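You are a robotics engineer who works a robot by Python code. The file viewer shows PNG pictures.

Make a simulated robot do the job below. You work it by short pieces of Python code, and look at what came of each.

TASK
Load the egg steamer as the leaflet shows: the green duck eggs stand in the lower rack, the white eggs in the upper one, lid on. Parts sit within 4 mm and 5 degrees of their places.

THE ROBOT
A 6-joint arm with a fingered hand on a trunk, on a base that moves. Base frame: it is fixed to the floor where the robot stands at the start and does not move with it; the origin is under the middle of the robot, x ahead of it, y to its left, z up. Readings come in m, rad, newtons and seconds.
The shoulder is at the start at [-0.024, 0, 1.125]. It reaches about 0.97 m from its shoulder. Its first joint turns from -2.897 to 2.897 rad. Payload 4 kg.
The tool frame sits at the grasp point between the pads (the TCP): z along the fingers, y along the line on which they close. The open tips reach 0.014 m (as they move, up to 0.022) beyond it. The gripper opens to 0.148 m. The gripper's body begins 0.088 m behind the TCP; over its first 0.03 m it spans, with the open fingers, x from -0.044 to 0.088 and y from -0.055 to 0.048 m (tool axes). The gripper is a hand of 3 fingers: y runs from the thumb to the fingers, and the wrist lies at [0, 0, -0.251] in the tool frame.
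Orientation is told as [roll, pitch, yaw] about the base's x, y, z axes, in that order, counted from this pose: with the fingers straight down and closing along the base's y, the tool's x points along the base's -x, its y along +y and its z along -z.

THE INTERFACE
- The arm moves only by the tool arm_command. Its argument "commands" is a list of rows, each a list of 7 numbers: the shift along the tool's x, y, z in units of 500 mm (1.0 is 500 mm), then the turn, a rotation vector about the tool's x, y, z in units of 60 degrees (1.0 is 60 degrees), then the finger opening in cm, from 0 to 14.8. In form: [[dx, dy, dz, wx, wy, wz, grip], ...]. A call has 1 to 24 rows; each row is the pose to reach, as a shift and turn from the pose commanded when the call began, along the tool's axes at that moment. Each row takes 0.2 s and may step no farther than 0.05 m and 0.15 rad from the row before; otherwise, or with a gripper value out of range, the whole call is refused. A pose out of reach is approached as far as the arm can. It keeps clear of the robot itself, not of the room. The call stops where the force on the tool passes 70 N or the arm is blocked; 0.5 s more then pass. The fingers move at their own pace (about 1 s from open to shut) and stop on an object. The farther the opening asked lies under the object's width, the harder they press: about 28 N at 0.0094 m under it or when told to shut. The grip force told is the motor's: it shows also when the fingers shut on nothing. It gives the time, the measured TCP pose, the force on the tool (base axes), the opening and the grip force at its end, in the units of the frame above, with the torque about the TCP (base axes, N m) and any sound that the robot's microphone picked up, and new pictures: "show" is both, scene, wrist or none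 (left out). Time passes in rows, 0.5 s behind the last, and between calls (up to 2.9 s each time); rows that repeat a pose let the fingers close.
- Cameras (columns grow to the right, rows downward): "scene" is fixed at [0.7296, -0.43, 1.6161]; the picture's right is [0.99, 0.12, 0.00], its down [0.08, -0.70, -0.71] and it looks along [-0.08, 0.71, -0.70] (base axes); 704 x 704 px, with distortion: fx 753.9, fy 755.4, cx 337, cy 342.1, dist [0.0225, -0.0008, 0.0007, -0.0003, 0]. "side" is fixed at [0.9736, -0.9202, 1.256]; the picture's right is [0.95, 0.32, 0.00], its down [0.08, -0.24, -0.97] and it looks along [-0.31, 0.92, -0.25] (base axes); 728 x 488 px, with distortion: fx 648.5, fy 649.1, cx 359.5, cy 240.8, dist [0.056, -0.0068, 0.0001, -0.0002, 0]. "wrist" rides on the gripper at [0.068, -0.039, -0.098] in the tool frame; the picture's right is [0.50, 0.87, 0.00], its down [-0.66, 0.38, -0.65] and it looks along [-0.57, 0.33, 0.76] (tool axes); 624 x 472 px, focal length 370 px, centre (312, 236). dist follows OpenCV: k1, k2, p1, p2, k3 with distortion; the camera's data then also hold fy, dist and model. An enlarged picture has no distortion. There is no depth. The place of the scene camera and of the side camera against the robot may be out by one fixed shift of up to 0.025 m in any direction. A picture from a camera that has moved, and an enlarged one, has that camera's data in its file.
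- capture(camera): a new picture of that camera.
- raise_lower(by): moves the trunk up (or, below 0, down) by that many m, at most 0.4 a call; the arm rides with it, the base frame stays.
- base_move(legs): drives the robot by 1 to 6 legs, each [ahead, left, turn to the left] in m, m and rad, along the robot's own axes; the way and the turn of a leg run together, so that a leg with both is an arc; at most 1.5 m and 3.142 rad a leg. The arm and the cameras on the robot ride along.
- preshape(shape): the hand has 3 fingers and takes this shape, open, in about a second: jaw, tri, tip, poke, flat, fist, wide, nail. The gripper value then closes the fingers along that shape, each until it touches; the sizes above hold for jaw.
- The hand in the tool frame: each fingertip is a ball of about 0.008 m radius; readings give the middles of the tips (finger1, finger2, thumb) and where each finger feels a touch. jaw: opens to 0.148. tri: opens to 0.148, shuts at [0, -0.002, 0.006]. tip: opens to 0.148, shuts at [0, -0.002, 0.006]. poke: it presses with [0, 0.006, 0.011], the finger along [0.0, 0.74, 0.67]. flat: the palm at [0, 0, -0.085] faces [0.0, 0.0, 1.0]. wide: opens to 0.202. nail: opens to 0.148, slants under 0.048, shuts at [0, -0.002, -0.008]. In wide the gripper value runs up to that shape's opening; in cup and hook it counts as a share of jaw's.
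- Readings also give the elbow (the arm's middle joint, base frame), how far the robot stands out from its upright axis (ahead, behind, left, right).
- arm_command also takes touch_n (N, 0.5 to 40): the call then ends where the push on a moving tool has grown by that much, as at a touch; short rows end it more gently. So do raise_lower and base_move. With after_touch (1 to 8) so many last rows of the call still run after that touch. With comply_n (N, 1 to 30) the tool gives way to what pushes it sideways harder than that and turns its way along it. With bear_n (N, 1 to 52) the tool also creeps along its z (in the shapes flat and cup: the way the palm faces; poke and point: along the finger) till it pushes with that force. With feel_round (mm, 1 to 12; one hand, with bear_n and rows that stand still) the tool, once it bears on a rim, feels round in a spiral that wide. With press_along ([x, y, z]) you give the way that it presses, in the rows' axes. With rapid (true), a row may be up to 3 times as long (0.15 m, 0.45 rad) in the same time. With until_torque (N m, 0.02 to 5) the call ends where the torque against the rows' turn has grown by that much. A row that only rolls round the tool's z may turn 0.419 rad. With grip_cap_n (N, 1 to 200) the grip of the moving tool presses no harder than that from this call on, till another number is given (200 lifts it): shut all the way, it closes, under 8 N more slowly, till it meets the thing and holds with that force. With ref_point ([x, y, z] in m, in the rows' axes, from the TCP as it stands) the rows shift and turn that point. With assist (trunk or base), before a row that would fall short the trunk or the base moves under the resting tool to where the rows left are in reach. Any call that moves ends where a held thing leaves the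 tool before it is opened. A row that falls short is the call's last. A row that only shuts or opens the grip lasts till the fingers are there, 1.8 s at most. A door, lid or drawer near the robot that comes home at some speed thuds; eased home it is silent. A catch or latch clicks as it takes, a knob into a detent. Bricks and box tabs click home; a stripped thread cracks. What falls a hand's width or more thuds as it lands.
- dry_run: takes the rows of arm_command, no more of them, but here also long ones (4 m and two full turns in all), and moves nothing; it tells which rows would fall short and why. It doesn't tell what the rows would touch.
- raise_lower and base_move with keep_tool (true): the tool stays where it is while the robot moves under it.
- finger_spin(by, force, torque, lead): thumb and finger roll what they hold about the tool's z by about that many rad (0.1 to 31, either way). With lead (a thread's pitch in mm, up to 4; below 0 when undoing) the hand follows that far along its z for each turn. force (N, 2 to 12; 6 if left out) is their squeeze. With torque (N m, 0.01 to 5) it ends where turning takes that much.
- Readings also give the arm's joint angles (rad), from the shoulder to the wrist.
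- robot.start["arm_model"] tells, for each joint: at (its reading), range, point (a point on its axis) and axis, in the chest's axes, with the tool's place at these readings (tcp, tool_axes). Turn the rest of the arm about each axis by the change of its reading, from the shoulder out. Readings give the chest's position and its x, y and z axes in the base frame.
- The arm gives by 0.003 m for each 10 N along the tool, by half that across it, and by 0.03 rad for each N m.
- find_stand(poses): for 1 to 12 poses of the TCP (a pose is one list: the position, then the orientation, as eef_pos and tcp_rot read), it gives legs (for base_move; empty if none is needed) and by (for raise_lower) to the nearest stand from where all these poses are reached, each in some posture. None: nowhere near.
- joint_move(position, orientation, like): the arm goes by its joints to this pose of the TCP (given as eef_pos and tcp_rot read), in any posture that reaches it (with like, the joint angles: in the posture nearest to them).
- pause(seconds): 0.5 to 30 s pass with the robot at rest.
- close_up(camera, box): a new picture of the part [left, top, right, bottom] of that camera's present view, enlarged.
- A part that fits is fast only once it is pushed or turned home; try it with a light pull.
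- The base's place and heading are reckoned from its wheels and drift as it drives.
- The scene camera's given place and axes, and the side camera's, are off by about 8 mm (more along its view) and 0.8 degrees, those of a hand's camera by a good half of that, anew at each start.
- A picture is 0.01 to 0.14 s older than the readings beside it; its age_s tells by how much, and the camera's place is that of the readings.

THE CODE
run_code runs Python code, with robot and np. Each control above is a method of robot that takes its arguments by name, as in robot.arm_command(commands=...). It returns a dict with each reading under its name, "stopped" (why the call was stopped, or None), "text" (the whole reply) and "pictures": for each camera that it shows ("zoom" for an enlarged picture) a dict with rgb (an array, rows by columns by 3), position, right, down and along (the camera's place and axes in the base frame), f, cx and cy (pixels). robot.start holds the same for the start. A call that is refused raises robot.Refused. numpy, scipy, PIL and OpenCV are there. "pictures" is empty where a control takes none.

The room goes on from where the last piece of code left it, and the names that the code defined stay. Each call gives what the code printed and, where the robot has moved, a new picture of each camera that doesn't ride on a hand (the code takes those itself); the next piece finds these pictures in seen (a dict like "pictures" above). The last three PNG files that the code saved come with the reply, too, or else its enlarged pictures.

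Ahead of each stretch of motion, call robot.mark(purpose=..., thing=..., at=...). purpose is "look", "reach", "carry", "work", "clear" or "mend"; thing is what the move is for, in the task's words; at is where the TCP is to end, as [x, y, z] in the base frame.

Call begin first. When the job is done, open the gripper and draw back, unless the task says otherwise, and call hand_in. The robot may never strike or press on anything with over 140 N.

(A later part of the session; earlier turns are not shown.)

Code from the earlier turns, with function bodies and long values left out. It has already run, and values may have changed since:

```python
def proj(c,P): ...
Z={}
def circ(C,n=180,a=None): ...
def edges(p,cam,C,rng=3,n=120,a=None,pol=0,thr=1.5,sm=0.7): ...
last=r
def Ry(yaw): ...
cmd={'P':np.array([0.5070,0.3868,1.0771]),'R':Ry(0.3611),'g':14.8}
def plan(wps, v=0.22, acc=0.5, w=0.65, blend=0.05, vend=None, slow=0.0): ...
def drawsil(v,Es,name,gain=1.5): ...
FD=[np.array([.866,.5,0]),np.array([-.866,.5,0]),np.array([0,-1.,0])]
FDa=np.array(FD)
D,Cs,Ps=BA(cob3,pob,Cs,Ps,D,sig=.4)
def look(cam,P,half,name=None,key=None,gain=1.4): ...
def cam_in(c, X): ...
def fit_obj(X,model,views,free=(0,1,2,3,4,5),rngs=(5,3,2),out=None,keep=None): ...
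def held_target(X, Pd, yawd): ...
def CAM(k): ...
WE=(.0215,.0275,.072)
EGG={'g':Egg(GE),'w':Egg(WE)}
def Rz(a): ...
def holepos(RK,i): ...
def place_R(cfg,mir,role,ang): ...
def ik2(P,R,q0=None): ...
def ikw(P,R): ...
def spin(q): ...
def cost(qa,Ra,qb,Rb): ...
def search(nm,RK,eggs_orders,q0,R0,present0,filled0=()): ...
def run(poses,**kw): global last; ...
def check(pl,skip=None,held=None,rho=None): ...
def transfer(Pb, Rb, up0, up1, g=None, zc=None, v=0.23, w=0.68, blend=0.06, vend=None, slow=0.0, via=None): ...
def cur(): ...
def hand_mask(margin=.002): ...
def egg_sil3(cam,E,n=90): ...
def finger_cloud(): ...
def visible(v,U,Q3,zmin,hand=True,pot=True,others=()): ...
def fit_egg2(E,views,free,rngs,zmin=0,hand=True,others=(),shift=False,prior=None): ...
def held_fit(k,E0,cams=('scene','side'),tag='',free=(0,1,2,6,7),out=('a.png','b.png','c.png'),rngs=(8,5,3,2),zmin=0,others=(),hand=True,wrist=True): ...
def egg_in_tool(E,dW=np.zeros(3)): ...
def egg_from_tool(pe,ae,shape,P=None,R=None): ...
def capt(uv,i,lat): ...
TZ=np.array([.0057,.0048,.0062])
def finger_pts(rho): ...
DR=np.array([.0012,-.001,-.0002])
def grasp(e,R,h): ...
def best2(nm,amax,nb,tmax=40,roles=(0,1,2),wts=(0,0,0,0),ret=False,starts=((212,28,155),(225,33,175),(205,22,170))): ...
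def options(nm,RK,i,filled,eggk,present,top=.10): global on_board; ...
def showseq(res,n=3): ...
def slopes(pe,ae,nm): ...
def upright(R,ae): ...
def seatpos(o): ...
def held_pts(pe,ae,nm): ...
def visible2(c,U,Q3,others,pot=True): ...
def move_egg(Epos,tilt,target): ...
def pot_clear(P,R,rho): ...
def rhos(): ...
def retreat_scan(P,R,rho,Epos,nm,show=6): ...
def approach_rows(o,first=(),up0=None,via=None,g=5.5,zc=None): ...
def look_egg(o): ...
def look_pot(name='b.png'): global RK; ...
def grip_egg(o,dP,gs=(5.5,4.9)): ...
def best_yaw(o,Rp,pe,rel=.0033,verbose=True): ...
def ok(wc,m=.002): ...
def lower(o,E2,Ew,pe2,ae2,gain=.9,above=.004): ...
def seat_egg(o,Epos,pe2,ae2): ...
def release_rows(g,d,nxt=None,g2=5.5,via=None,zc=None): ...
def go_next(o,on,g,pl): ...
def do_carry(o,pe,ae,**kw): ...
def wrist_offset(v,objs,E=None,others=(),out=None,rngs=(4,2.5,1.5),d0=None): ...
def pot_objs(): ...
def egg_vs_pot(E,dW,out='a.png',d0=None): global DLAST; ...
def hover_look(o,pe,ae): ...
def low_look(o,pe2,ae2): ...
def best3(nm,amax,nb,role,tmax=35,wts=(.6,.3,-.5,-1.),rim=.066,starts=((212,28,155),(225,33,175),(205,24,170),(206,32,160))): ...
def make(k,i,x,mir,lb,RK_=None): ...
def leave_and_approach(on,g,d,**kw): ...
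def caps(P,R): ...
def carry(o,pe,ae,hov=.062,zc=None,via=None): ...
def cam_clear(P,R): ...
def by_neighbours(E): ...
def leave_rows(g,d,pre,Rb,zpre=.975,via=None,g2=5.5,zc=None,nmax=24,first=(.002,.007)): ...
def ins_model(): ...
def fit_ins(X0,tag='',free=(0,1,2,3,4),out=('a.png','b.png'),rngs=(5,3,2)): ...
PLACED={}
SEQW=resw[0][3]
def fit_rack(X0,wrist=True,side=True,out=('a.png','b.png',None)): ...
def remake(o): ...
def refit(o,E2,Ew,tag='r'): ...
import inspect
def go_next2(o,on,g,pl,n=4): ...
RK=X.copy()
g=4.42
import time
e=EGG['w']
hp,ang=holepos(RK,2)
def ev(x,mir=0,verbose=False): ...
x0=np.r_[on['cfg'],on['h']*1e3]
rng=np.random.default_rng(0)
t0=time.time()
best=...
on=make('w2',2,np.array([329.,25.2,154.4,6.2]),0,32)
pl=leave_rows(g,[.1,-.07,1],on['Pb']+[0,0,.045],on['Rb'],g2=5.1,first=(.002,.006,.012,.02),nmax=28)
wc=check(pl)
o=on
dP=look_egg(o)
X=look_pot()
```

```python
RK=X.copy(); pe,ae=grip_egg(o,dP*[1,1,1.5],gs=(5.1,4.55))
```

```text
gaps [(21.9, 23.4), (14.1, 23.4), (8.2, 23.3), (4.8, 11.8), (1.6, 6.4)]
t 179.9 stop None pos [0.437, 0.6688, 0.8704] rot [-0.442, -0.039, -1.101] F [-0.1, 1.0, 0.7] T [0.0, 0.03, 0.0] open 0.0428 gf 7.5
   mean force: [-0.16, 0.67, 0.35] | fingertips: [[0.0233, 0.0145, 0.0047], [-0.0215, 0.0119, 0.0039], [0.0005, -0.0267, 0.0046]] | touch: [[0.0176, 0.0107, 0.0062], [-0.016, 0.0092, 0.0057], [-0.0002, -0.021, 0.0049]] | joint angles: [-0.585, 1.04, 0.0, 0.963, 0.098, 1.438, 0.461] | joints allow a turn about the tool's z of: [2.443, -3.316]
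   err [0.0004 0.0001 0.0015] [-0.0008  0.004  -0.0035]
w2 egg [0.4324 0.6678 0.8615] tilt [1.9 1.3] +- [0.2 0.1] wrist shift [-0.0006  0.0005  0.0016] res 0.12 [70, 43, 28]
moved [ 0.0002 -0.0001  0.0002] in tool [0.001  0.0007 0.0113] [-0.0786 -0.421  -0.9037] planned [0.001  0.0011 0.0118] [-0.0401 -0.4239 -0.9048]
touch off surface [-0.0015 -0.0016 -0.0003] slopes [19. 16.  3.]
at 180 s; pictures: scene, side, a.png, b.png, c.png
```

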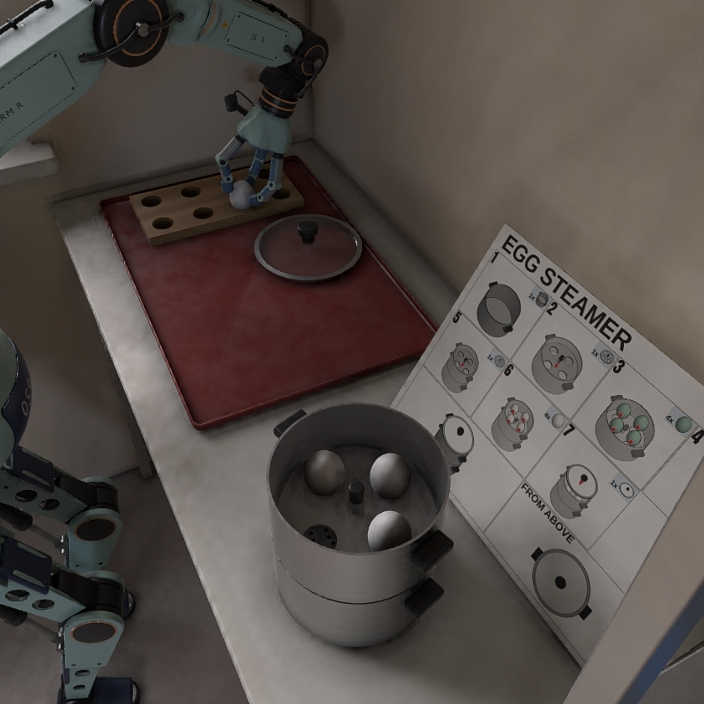

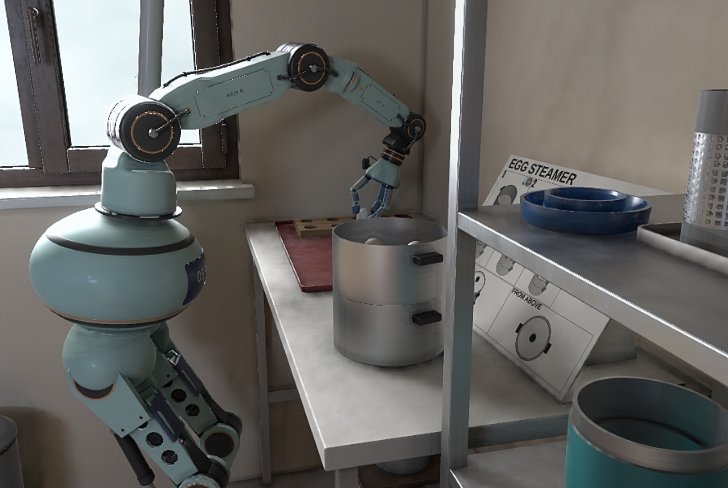

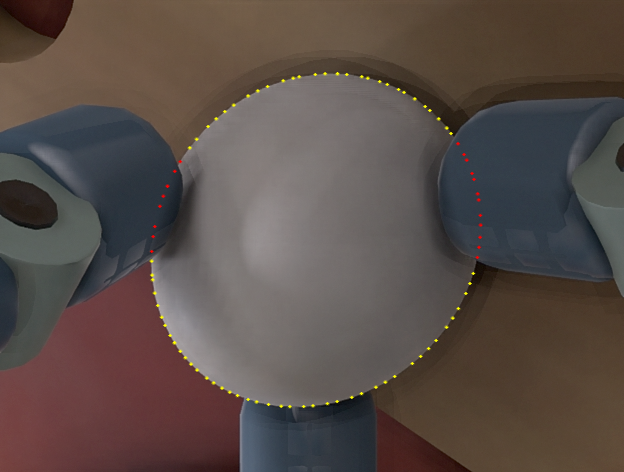

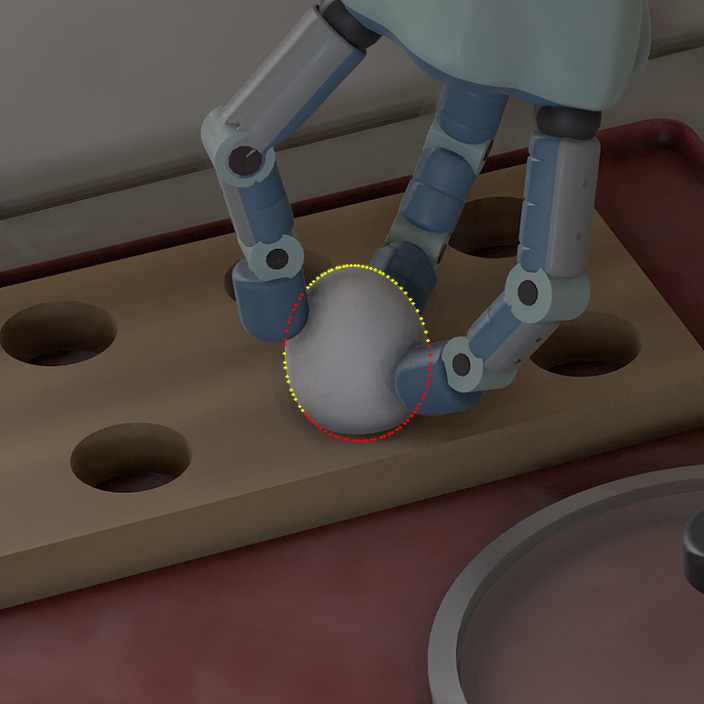

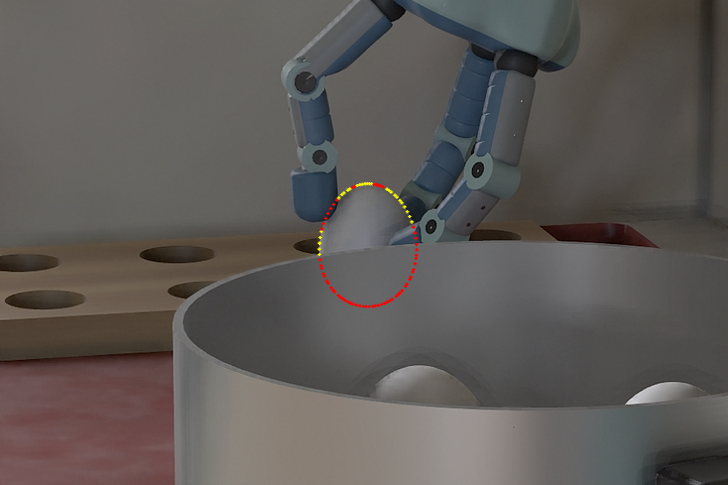

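```python
res=do_carry(o,pe,ae,hov=.065)
if res: E2,Ew,pe2,ae2=res; slopes(pe2,ae2,'w')
```

```text
yaw -1.5 held {'wall': 3.9, 'knob': 0.7, 'floor': 3.8, 'egg3': 16.2, 'egg0': 16.4, 'egg1': 3.9} open {'wall': 1.2, 'knob': 2.2, 'floor': 2.9, 'egg3': 16.4, 'egg0': 15.4, 'egg1': 2.1}
rows 24 step 0.043 turn 0.012 dq [0.08 0.09 0.   0.13 0.02 0.06 0.06] J6min 1.42 J7 -0.53 0.48 q end [ 0.63  0.78  0.    1.02 -0.21  1.57 -0.52]
   near {'wallR': 23, 'board': -5, 'pot': 17}
t 185.1 stop None pos [0.6688, -0.0308, 1.03] rot [-0.439, -0.079, -1.279] F [0.6, 1.0, -0.6] T [-0.01, 0.0, 0.01] open 0.0425 gf 6.8
   fingertips: [[0.0229, 0.0129, 0.0051], [-0.0215, 0.0119, 0.0039], [0.0005, -0.0267, 0.0046]] | touch: [[0.0177, 0.0106, 0.0078], [-0.0167, 0.0098, 0.0059], [0.0, -0.0216, 0.0044]] | joint angles: [0.634, 0.775, 0.0, 1.025, -0.216, 1.573, -0.518] | joints allow a turn about the tool's z of: [3.491, -2.443]
   err [-0.0012 -0.0013  0.0003] [-0.0011  0.0028  0.0028]
w2 egg [ 0.6643 -0.0331  1.0195] tilt [-1.9  1.5] +- [0.2 0.1] wrist shift [-0.0007 -0.0008  0.0005] res 0.19 [69, 20, 24]
in tool [0.0005 0.0007 0.0119] [-0.0543 -0.3932 -0.9178]
wrist offset [-0.0025  0.0009  0.0005  0.001   0.0009  0.0002] res 0.12 inliers 71 [19, 32, 24]
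egg by wrist+pot [ 0.6624 -0.0313  1.0195] by fixed [ 0.6643 -0.0331  1.0195]
target [ 0.666  -0.0305  0.9541]
touch off surface [-0.0013 -0.001   0.0005] slopes [16. 17.  6.]
at 185 s; pictures: scene, side, b.png, c.png, a.png
```

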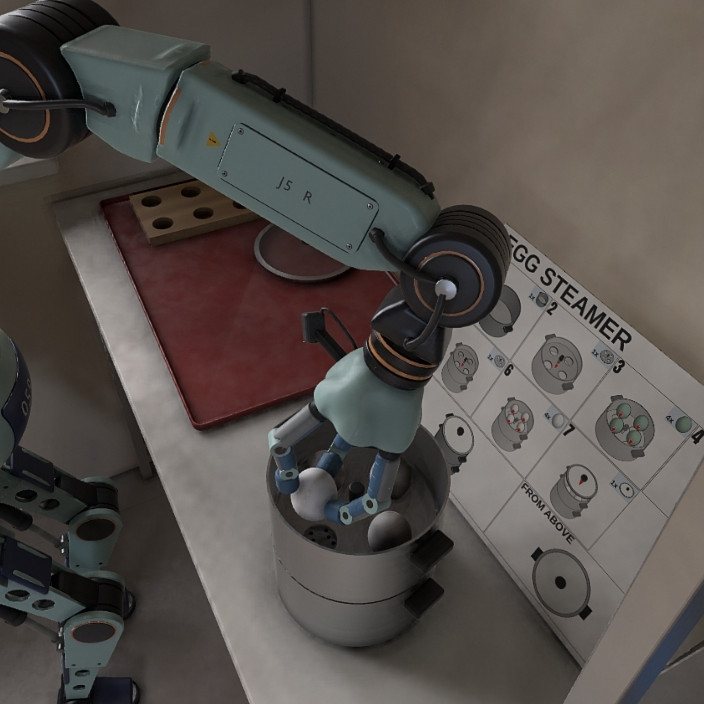

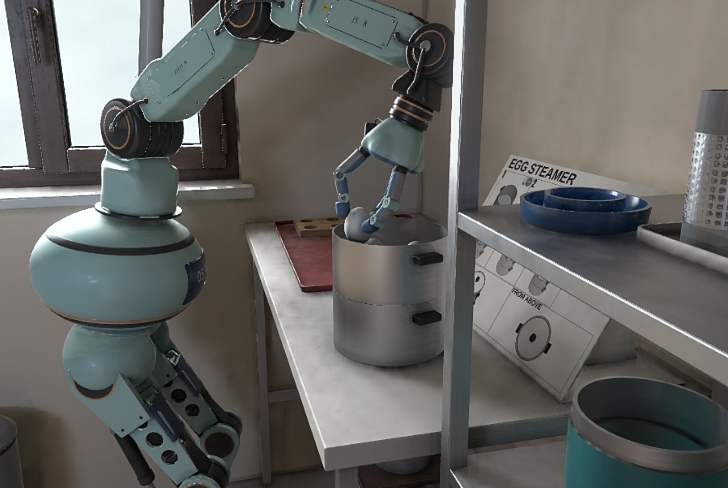

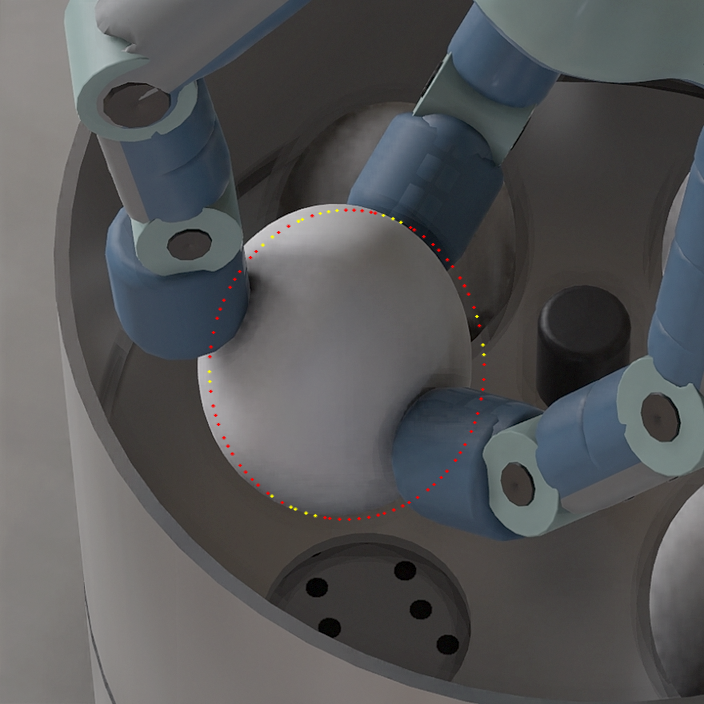

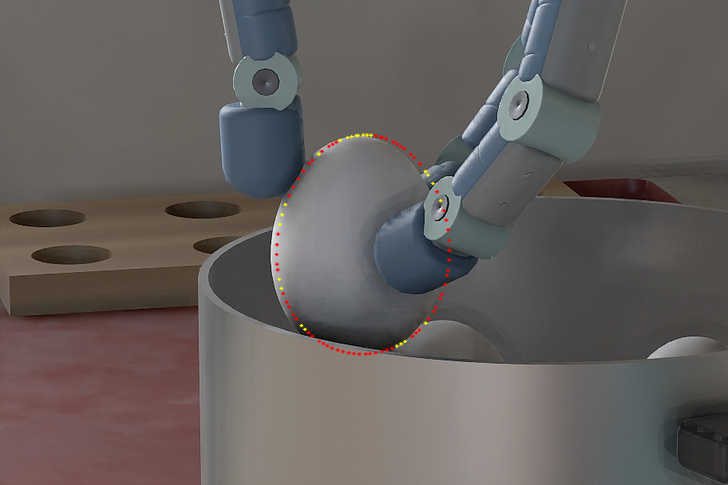

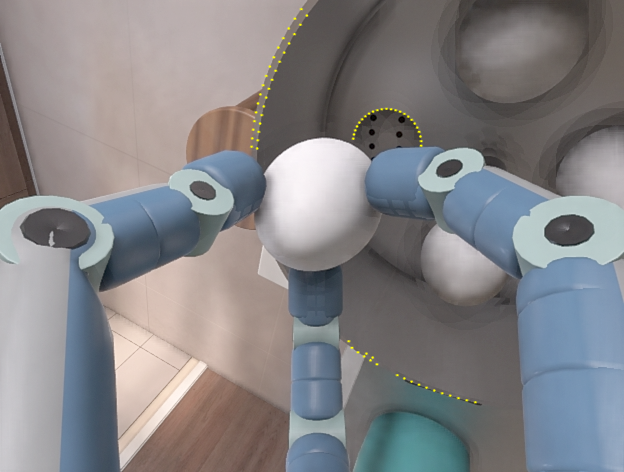

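```python
E2,pe2,ae2=refit(o,E2,Ew); print(E2,pe2,ae2)
E2,pe2,ae2=refit(o,E2,E2[:3]); print(E2,pe2,ae2)
Rp=upright(cmd['R'],ae2); dy=best_yaw(o,Rp,pe2)
R_=Rz(dy)@Rp; P_=seatpos(o)-R_@pe2
for dz in (0,.005,.01,.02,.03,.04,.05,.06): print(dz,pot_clear(P_+[0,0,dz],R_,rhos()))
print(PLACED)
```

```text
refit [ 0.6623 -0.0319  1.0188] [-3.5  1.1] [-0.0027  0.0001 -0.0006] 0.23 [70, 65, 53]
[ 0.6623 -0.0319  1.0188  0.0215  0.0275  0.0727 -0.0611  0.0196] [0.0007 0.0005 0.0115] [-0.0259 -0.3923 -0.9195]
refit [ 0.6623 -0.0319  1.0188] [-3.5  1.1] [-0.0027  0.0001 -0.0006] 0.23 [70, 65, 53]
[ 0.6623 -0.0319  1.0188  0.0215  0.0275  0.0727 -0.0611  0.0197] [0.0007 0.0005 0.0115] [-0.026  -0.3923 -0.9195]
yaw 1.5 held {'wall': 3.1, 'knob': 1.0, 'floor': 6.0, 'egg3': 15.4, 'egg0': 21.1, 'egg1': 4.6} open {'wall': 0.4, 'knob': 2.6, 'floor': 5.3, 'egg3': 15.5, 'egg0': 20.1, 'egg1': 2.6}
0 {'wall': 3.1, 'knob': 1.0, 'floor': 6.0, 'egg3': 15.4, 'egg0': 21.1, 'egg1': 4.6}
0.005 {'wall': 3.1, 'knob': 1.0, 'floor': 11.0, 'egg3': 17.4, 'egg0': 24.3, 'egg1': 6.3}
0.01 {'wall': 3.1, 'knob': 1.4, 'floor': 16.0, 'egg3': 19.4, 'egg0': 27.8, 'egg1': 7.7}
0.02 {'wall': 3.1, 'knob': 4.2, 'floor': 26.0, 'egg3': 22.7, 'egg0': 33.8, 'egg1': 11.3}
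0.03 {'wall': 3.1, 'knob': 6.5, 'floor': 36.0, 'egg3': 27.3, 'egg0': 39.9, 'egg1': 16.4}
0.04 {'wall': 5.0, 'knob': 12.8, 'floor': 46.0, 'egg3': 33.0, 'egg0': 46.1, 'egg1': 22.7}
0.05 {'wall': 11.6, 'knob': 20.2, 'floor': 56.0, 'egg3': 39.5, 'egg0': 52.4, 'egg1': 29.9}
0.06 {'wall': 20.1, 'knob': 28.6, 'floor': 66.0, 'egg3': 46.4, 'egg0': 58.4, 'egg1': 37.4}
{3: array([ 0.7354, -0.0269,  0.9541,  0.0215,  0.0275,  0.072 ,  0.    ,  0.    ]), 0: array([0.7314, 0.0422, 0.9541, 0.0215, 0.0275, 0.072 , 0.    , 0.    ]), 1: array([0.6618, 0.0383, 0.9541, 0.0215, 0.0275, 0.072 , 0.    , 0.    ])}
at 185 s; pictures: b.png
```

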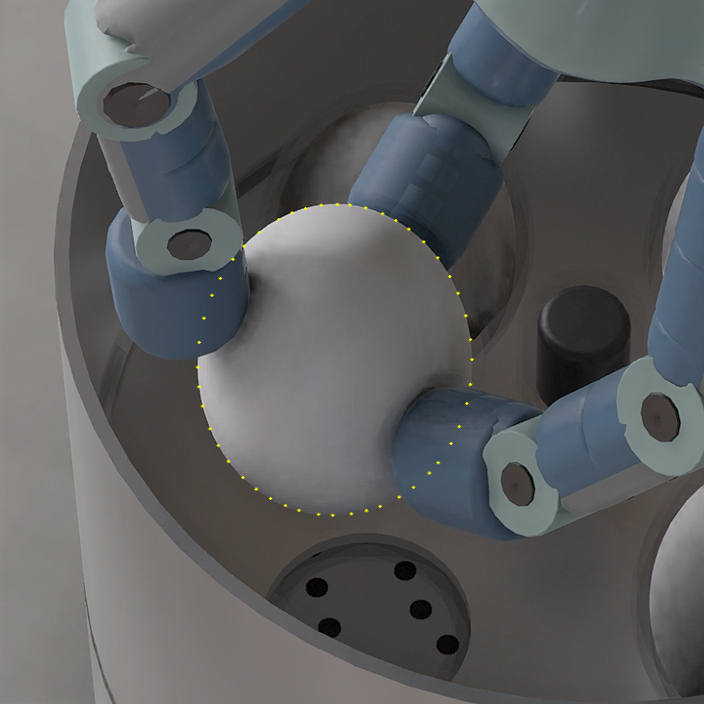

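```python
E2,Ew,pe2,ae2=lower(o,E2,Ew,pe2,ae2,gain=.8,above=.013); slopes(pe2,ae2,'w')
t='%.1f'%last['t']
look('scene',Ew,60,key='sx')
E=E2.copy(); E[:3]=Ew
E,dW,obs,e_,sd=fit_egg2(E,['wz'+t,'sx'],(0,1,2,6,7),(9,6,4,2.5),RK[2]+.001,True,list(PLACED.values()),shift=True)
print(E[:3],np.degrees(E[6:8]).round(1),dW,e_,[int(x[1].sum()) for x in obs]); drawsil('sx',[E],'b.png',1.6)
```

```text
yaw 1.5 held {'wall': 3.1, 'knob': 1.0, 'floor': 6.0, 'egg3': 15.4, 'egg0': 21.1, 'egg1': 4.6} open {'wall': 0.4, 'knob': 2.6, 'floor': 5.3, 'egg3': 15.5, 'egg0': 20.1, 'egg1': 2.6}
t 186.8 stop None pos [0.6737, -0.0296, 0.9773] rot [-0.403, -0.035, -1.263] F [-0.3, -0.1, -0.9] T [0.0, -0.03, 0.02] open 0.0398 gf 5.6
   fingertips: [[0.0235, 0.0118, 0.0046], [-0.0208, 0.012, 0.0051], [0.0005, -0.0267, 0.0046]] | touch: [[0.0176, 0.0096, 0.0066], [-0.017, 0.0082, 0.0071], [-0.0011, -0.0208, 0.006]] | joint angles: [0.642, 0.824, 0.0, 1.07, -0.169, 1.461, -0.546] | joints allow a turn about the tool's z of: [3.491, -2.443]
   err [ 0.0002 -0.0009 -0.0006] [ 0.0025 -0.0033 -0.0054]
w2 egg [ 0.6694 -0.0304  0.9655] tilt [1.3 0. ] +- [0.3 0.2] wrist shift [0. 0. 0.] res 0.15 [62]
in tool [0.0003 0.0006 0.0129] [-0.0552 -0.3966 -0.9163]
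wrist offset [-0.0027  0.0003  0.0017  0.0028  0.0008  0.0018] res 0.07 inliers 81 [35, 35, 12]
egg by wrist+pot [ 0.6668 -0.0298  0.967 ] by fixed [ 0.6694 -0.0304  0.9655]
target [ 0.666  -0.0305  0.9541]
touch off surface [-0.001  -0.0016 -0.0004] slopes [20. 16.  5.]
[ 0.6665 -0.0315  0.9685] [-2.9  4.5] [-0.001  -0.0044 -0.0016] 0.30254140055307 [58, 31]
at 187 s; pictures: scene, side, a.png, c.png, b.png
```

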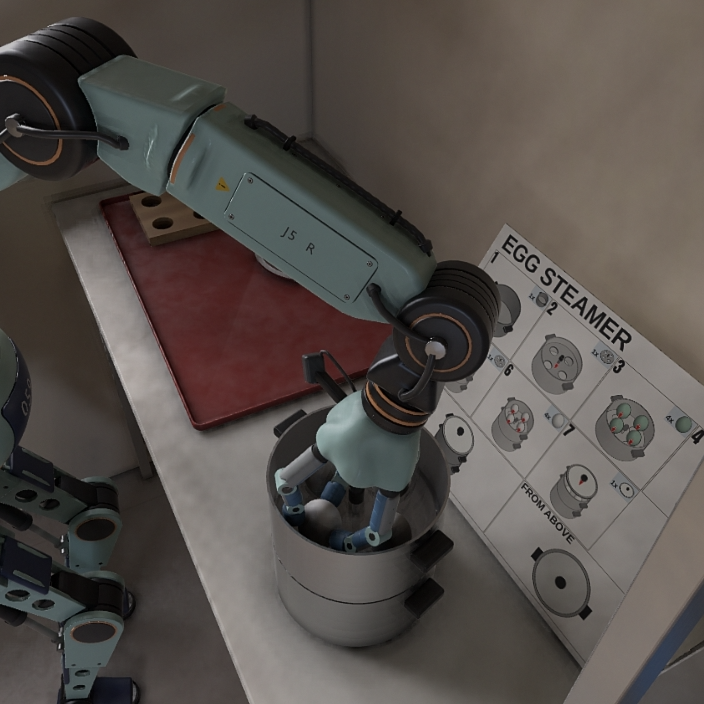

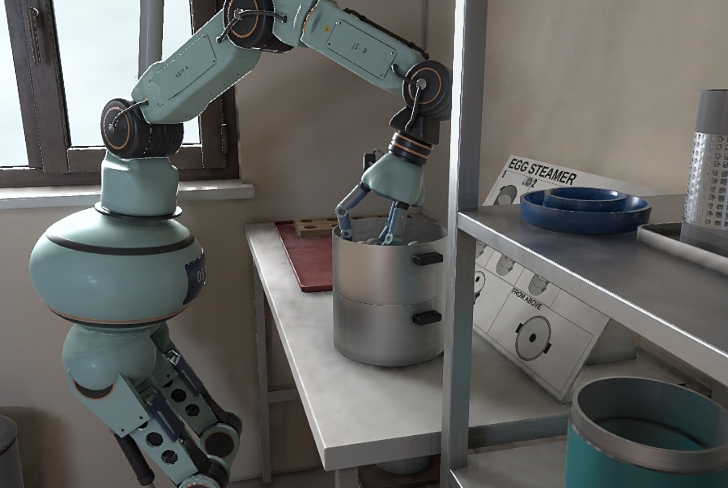

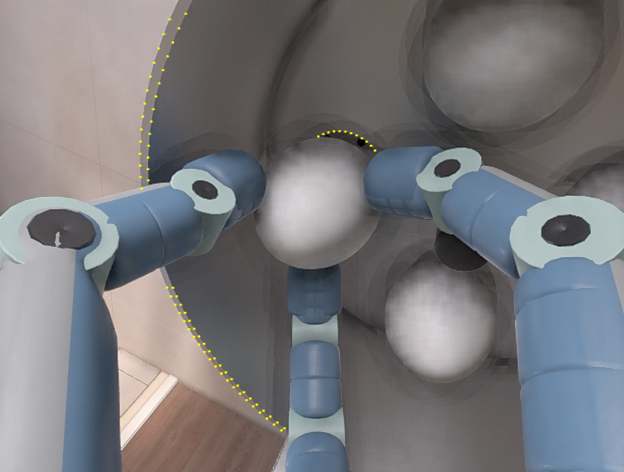

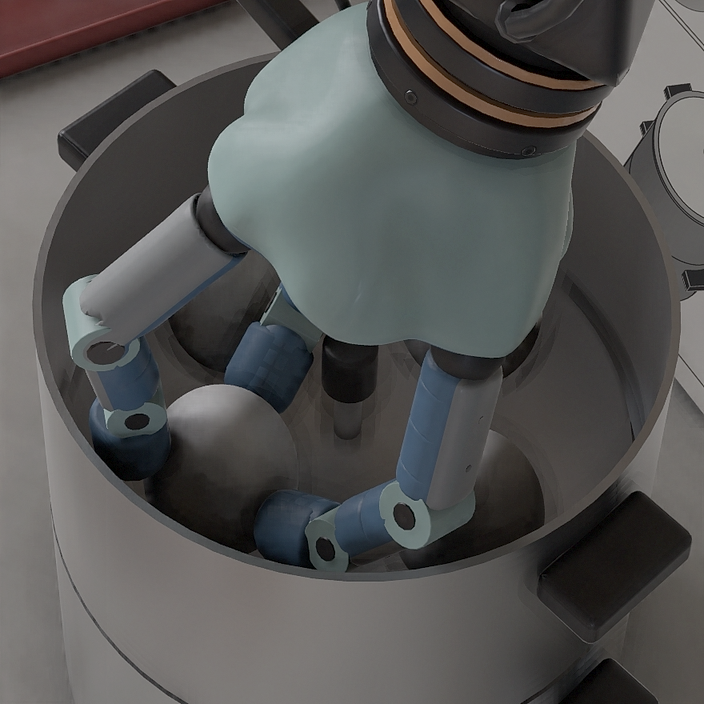

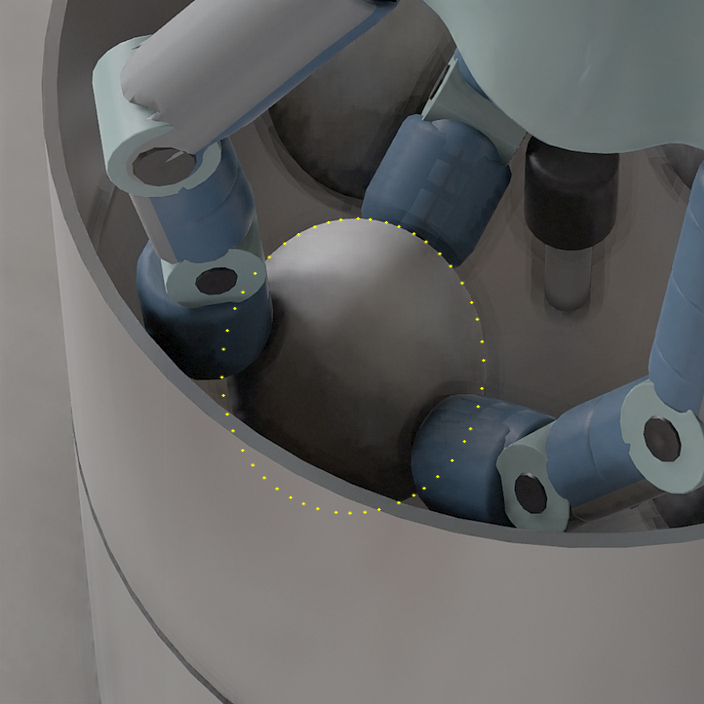

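```python
for rep in range(3):
    look('scene',Ew,60,key='sx')
    E=E2.copy(); E[:3]=Ew
    E1,_,obs,e_,sd=fit_egg2(E,['sx'],(6,7),(5,3,2),zmin=RK[2]+.003,others=list(PLACED.values())); print(' pinned',E1[:3],np.degrees(E1[6:8]).round(1),e_,obs[0][1].sum())
    E1b,_,obs,e_,sd=fit_egg2(E,['sx'],(0,1,6,7),(5,3,2),zmin=RK[2]+.003,others=list(PLACED.values())); print(' scene only',E1b[:3],np.degrees(E1b[6:8]).round(1),np.degrees(sd[2:4]),e_,obs[0][1].sum())
drawsil('sx',[E1],'b.png',1.8)
R_=cmd['R']; P_=seatpos(o)-R_@pe2
for dz in (0,.005,.01,.013): print(dz,pot_clear(P_+[0,0,dz],R_,rhos()))
print(by_neighbours(E2))
```

```text
pinned [ 0.6668 -0.0298  0.967 ] [ 3.1 -1.7] 0.2219651941870823 34
 scene only [ 0.6667 -0.0302  0.967 ] [-0.5 -0.7] [0.3116 0.3486] 0.08478493691609329 35
 pinned [ 0.6668 -0.0298  0.967 ] [ 3.1 -1.8] 0.21006087065784274 33
 scene only [ 0.6667 -0.0302  0.967 ] [-0.3 -0.7] [0.3224 0.3601] 0.09116941553677738 35
 pinned [ 0.6668 -0.0298  0.967 ] [ 3.1 -1.8] 0.21405524404658488 33
 scene only [ 0.6667 -0.0302  0.967 ] [-0.4 -0.8] [0.3092 0.3565] 0.0795758264453274 36
0 {'wall': 3.8, 'knob': 1.3, 'floor': 7.0, 'egg3': 15.4, 'egg0': 21.0, 'egg1': 4.5}
0.005 {'wall': 3.8, 'knob': 1.4, 'floor': 12.0, 'egg3': 17.5, 'egg0': 24.4, 'egg1': 6.3}
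0.01 {'wall': 3.8, 'knob': 1.7, 'floor': 17.0, 'egg3': 19.4, 'egg0': 27.7, 'egg1': 7.6}
0.013 {'wall': 3.8, 'knob': 2.2, 'floor': 20.0, 'egg3': 20.4, 'egg0': 29.5, 'egg1': 8.6}
 nb 3 [-0.0057  0.0039  0.0083] 0.38 51 [0.0002 0.0002 0.0002]
 nb 0 [-220.0617  -15.8612  510.69  ] 0.0 0 [0. 0. 0.]
 nb 1 [-0.0029  0.0003  0.002 ] 0.13 54 [0.     0.     0.0001]
None
at 187 s; pictures: b.png
```

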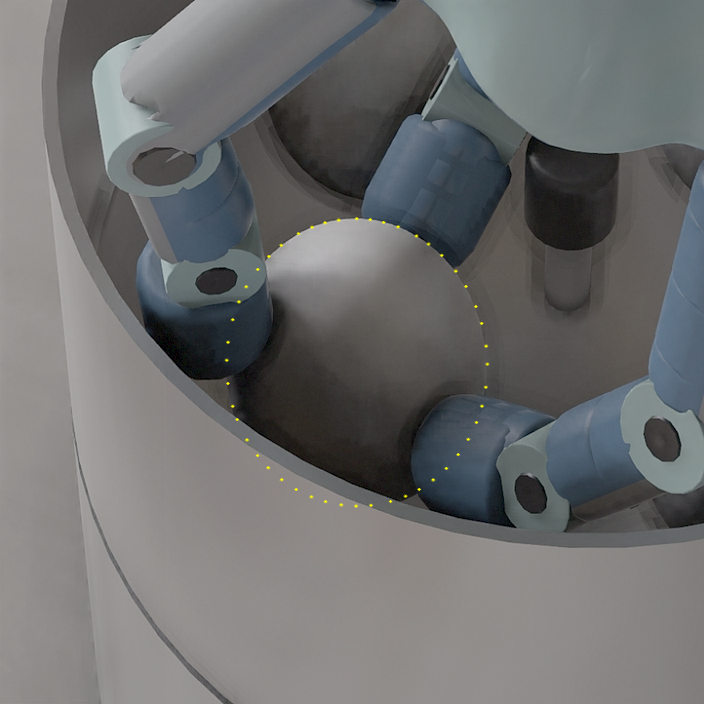

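```python
E2,Ew,dret=seat_egg(o,np.array([.66675,-.0300,.967]),pe2,ae2)
```

```text
t 188.9 stop stopped in row 8: the force on the tool changed by as much as was asked; the commanded pose now lies on the row's line, as far along as the tool got pos [0.6723, -0.0301, 0.9652] rot [-0.403, -0.035, -1.263] F [0.3, -0.3, -0.3] T [-0.01, 0.0, 0.01] open 0.0413 gf 7.3
   fingertips: [[0.0215, 0.0116, 0.0051], [-0.0218, 0.0101, 0.0036], [0.0005, -0.0267, 0.0046]] | touch: [[0.0173, 0.0107, 0.0071], [-0.0173, 0.0093, 0.0053], [-0.0007, -0.0211, 0.0064]] | joint angles: [0.641, 0.834, 0.0, 1.087, -0.169, 1.435, -0.541] | joints allow a turn about the tool's z of: [3.491, -2.443] | stopped in row 8: the force on the tool changed by as much as was asked; the commanded pose now lies on the row's line, as far along as the tool got
   err [-0.0004 -0.0009  0.    ] [ 0.0025 -0.0033 -0.0054]
stopped at [0.     0.     0.0002]
w2 egg [ 0.6685 -0.0308  0.954 ] tilt [-0.4 -0.6] +- [0.3 0.2] wrist shift [0. 0. 0.] res 0.18 [65]
in tool [-0.0001  0.0006  0.0124] [-0.0233 -0.3985 -0.9169]
wrist offset [-0.0028  0.0001 -0.      0.0007 -0.0005 -0.0002] res 0.08 inliers 58 [27, 31]
egg by wrist+pot [ 0.6657 -0.0307  0.9539] by fixed [ 0.6685 -0.0308  0.954 ]
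target [ 0.666  -0.0305  0.9541]
{'wall': 1.0, 'knob': 3.5, 'floor': 5.6, 'egg3': 15.1, 'egg0': 19.7, 'egg1': 1.4}
  dir [0.1 0.1] room 1.2 egg 2.0
  dir [ 0.1 -0. ] room 1.2 egg 2.1
  dir [-0.   0.1] room 1.1 egg 1.8
  dir [-0. -0.] room 1.0 egg 2.0
at 189 s; pictures: scene, side, b.png, a.png
```

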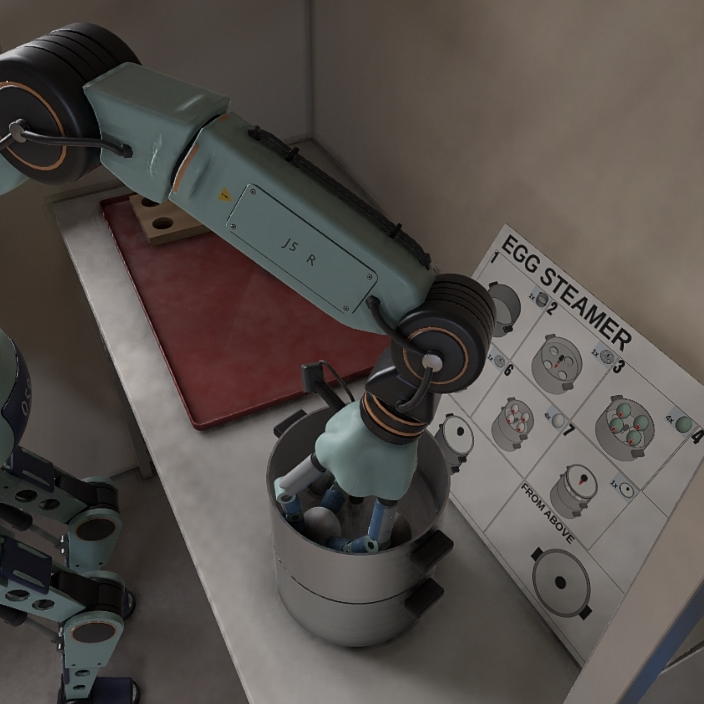

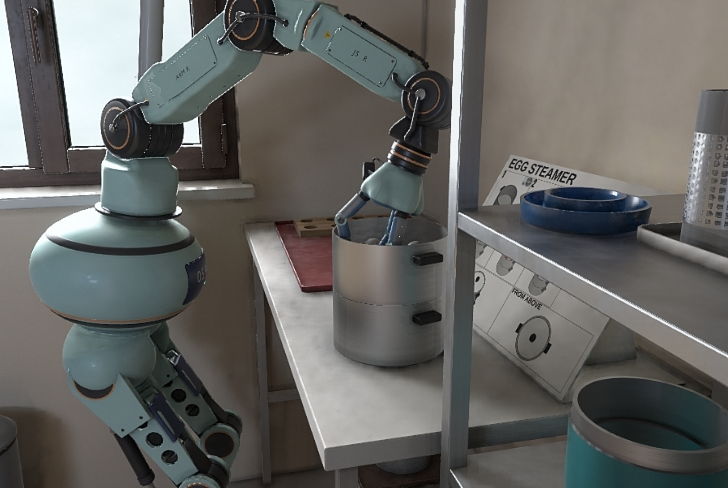

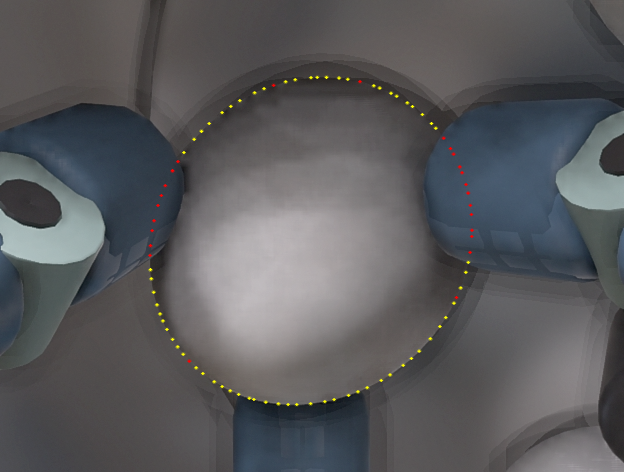

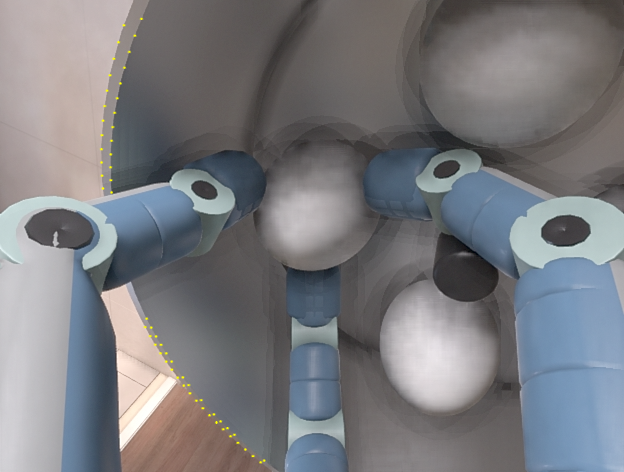

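```python
PLACED[o['hole']]=np.r_[seatpos(o),WE,0,0]
print([k for k in Z.keys()][:200])
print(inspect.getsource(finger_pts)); print(FDa,DR,TZ,FD)
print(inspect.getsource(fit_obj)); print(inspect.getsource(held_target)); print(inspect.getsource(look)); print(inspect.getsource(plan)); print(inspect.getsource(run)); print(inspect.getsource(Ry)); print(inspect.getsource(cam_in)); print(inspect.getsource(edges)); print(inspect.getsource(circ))
```

```text
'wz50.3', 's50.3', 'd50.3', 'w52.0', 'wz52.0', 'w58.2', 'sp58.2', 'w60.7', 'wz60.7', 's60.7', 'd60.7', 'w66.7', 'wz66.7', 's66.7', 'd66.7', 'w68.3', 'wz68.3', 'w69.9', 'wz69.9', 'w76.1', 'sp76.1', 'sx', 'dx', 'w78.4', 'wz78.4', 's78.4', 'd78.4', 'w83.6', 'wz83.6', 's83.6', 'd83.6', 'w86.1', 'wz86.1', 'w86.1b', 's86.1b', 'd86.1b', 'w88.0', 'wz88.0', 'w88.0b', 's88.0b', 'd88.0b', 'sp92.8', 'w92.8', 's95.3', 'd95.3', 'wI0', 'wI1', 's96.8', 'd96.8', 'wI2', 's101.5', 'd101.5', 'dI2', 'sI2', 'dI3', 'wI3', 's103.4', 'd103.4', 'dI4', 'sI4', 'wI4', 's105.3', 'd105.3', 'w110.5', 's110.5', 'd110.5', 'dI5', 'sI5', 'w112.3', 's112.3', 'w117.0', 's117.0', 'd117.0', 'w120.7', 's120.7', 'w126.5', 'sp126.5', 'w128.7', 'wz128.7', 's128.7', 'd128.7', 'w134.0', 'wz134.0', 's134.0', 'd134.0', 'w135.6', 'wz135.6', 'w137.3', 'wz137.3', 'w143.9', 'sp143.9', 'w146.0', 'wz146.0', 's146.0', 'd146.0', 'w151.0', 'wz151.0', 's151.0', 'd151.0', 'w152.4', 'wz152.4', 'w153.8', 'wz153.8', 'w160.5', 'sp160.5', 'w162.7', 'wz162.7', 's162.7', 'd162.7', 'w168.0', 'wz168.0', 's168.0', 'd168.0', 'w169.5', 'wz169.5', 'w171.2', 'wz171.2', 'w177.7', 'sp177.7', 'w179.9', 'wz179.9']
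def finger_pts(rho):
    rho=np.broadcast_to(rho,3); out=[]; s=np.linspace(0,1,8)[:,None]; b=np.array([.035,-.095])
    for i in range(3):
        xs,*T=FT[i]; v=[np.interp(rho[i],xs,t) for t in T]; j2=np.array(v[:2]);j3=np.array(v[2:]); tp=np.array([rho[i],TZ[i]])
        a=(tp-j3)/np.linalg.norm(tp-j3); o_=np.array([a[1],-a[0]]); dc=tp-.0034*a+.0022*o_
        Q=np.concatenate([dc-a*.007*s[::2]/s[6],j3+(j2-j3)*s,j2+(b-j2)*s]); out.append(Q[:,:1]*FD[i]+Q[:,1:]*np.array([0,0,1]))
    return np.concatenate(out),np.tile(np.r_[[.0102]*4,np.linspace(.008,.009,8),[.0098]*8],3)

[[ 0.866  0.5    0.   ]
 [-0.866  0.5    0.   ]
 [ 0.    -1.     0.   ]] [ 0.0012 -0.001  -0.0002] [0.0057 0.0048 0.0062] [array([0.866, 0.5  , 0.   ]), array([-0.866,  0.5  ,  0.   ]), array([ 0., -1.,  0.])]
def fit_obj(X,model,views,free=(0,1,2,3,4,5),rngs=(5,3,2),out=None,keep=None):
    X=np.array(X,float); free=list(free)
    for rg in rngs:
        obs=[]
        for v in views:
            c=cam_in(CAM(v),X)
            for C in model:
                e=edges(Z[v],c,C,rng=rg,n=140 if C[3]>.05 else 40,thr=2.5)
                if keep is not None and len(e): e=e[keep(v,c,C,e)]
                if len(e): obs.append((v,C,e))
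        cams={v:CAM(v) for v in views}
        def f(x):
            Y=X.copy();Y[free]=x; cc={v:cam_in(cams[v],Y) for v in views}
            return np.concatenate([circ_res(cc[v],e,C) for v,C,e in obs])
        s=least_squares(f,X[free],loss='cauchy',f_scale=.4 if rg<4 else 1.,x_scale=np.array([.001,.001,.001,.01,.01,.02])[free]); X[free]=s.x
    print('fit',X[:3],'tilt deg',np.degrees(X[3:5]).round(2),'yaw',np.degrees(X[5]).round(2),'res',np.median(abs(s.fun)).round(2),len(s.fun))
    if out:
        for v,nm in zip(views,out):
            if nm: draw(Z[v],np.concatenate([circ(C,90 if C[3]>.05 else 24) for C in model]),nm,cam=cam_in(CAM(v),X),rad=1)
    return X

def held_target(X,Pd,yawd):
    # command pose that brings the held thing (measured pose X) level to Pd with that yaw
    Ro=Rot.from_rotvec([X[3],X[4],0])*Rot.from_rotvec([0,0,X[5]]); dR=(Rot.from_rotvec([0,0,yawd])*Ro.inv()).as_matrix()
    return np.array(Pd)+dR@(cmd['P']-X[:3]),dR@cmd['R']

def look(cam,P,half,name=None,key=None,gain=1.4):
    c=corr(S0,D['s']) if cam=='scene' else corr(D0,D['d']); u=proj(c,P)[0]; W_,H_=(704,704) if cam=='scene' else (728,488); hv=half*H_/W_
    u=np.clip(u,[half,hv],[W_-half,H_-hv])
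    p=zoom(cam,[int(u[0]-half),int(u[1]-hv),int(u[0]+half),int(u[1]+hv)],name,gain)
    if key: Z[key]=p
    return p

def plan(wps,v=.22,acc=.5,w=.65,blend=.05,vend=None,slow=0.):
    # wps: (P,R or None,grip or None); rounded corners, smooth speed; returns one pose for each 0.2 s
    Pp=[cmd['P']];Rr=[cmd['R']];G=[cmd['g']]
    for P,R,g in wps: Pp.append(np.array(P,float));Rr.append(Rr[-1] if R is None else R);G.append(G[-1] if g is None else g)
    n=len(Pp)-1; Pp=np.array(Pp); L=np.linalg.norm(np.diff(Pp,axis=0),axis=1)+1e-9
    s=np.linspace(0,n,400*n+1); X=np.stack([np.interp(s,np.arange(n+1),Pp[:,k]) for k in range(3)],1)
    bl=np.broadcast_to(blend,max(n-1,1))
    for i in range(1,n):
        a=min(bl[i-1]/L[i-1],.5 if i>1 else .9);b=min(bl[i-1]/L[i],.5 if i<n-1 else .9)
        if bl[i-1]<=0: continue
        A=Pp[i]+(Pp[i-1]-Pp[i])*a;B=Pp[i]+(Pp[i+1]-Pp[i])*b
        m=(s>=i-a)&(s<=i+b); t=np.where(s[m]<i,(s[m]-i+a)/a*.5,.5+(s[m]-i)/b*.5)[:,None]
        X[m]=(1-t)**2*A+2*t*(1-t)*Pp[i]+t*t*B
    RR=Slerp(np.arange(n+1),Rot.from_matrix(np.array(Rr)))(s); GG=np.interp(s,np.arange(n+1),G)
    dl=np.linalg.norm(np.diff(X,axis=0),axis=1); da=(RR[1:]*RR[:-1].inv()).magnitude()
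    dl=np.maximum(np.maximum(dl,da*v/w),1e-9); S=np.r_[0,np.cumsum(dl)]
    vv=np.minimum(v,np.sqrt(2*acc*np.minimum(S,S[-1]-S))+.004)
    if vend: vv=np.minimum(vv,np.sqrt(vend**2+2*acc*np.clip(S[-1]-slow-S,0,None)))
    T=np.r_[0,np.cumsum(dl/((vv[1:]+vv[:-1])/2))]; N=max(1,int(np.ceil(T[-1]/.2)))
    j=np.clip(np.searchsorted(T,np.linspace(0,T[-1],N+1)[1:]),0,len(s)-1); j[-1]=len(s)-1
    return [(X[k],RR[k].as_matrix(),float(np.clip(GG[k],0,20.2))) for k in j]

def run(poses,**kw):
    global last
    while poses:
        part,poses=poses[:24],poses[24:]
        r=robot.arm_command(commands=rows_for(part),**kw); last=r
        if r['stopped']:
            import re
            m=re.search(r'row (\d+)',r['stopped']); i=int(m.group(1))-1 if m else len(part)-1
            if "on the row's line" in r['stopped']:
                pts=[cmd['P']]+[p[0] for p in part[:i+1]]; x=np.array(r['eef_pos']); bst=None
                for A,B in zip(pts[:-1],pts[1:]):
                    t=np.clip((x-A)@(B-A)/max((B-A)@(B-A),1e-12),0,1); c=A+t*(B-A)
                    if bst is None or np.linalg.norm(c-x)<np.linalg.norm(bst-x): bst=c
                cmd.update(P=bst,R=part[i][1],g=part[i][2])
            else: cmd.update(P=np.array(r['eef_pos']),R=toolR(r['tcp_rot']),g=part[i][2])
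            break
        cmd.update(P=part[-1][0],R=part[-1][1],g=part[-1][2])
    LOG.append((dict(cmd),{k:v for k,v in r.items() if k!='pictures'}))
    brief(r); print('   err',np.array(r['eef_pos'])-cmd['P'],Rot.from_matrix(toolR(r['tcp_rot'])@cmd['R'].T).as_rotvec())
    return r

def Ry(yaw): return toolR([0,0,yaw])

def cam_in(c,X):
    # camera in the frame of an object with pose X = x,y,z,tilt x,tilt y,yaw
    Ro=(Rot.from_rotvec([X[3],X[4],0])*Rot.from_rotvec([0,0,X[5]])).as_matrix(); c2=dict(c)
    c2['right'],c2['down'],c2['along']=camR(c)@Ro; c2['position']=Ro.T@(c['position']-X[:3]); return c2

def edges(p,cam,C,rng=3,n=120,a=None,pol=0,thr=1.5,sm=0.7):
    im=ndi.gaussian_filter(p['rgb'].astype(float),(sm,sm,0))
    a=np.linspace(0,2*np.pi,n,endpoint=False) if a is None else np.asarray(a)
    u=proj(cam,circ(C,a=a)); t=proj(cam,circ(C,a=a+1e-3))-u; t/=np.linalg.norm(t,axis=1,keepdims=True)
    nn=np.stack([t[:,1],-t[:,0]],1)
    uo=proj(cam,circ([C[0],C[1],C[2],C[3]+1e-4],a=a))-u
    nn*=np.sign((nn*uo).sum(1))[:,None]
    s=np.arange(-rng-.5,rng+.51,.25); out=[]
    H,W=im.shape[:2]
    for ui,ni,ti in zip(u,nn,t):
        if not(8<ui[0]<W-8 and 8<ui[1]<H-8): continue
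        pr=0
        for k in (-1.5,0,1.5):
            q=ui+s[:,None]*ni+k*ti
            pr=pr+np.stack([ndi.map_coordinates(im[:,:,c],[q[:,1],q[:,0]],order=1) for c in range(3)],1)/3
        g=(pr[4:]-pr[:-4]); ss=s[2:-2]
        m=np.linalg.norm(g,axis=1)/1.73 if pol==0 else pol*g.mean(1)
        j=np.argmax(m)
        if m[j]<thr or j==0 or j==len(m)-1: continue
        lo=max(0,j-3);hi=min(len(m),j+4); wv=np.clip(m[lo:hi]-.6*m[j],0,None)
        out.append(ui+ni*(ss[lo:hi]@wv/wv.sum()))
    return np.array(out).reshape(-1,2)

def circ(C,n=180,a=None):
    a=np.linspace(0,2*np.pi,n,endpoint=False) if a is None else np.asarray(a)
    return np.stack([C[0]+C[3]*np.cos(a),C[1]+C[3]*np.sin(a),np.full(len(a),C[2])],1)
at 189 s; pictures: none, as the robot has not moved
```

```python
print(list(Z.keys())[:70]); print(Cs)
L0=np.r_[Cs['lid'][:2],.86]
# which stored wrist pictures show the knob
for k in Z:
    if k.startswith('w') and not k.startswith('wz'):
        try:
            c=CAM(k); u=proj(c,L0)[0]; d=(L0-c['position'])@c['along']
            if d>0 and 0<u[0]<624 and 0<u[1]<472: print(k,u.round(),round(d,3),np.round(c['position'],3))
        except Exception as e: pass
p=look('side',L0,40,'a.png',gain=1.8); p=look('scene',L0,60,'b.png',gain=1.8)
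```

```text
['s_rack1', 's_rack2', 's_ins', 's_pot', 's_egg', 's_lid', 'd_racks', 'd_pot', 'd_ins', 'w_pot', 'w_rack', 'w_ins', 's_hand', 'd_hand', 's_leaf', 's_hand1', 'd_hand1', 'w1', 'w1a', 'w1b', 'w2', 'd_hand2', 's_hand2', 'w3', 'd_hand3', 's_r3', 'w3b', 'w3c', 'w4', 's4', 'd4', 'w5', 's5', 's6', 'w6', 'w21.4', 's21.4', 'd21.4', 'wz21.4', 'wtmp', 'w22.6', 'wz22.6', 's22.6', 'd22.6', 'w22.6b', 'wz22.6b', 's22.6b', 'd22.6b', 'w25.8', 'wz25.8', 's25.8', 'd25.8', 'w26.7', 'wz26.7', 's26.7', 'd26.7', 'w31.8', 'wz31.8', 's31.8', 'd31.8', 'w33.4', 'wz33.4', 'w34.9', 'wz34.9', 'w37.3', 'wz37.3', 's37.3', 'd37.3', 'w41.5', 'sp41.5']
{'pot': array([0.6996, 0.0045, 0.9184, 0.0884]), 'ins': array([0.6642, 0.4065, 0.9223, 0.0883]), 'r1': array([0.5009, 0.3026, 0.8516, 0.083 ]), 'r2': array([0.3997, 0.4694, 0.8516, 0.0829]), 'lid': array([0.5634, 0.5713, 0.838 , 0.09  ])}
w_ins [528. 217.] 0.546 [0.331 0.024 1.169]
w1 [382. 227.] 0.401 [0.459 0.327 1.17 ]
w1a [621. 369.] 0.401 [0.459 0.327 1.17 ]
w1b [255. 345.] 0.401 [0.459 0.327 1.17 ]
w2 [446. 377.] 0.342 [0.453 0.243 1.033]
w3 [463. 434.] 0.304 [0.455 0.244 0.983]
w3b [463. 434.] 0.304 [0.455 0.244 0.983]
w76.1 [ 69. 285.] 0.272 [0.283 0.701 0.969]
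w78.4 [ 69. 352.] 0.256 [0.282 0.701 0.921]
w177.7 [325. 391.] 0.252 [0.408 0.733 1.017]
w179.9 [294. 457.] 0.213 [0.409 0.732 0.968]
at 189 s; pictures: a.png, b.png
```

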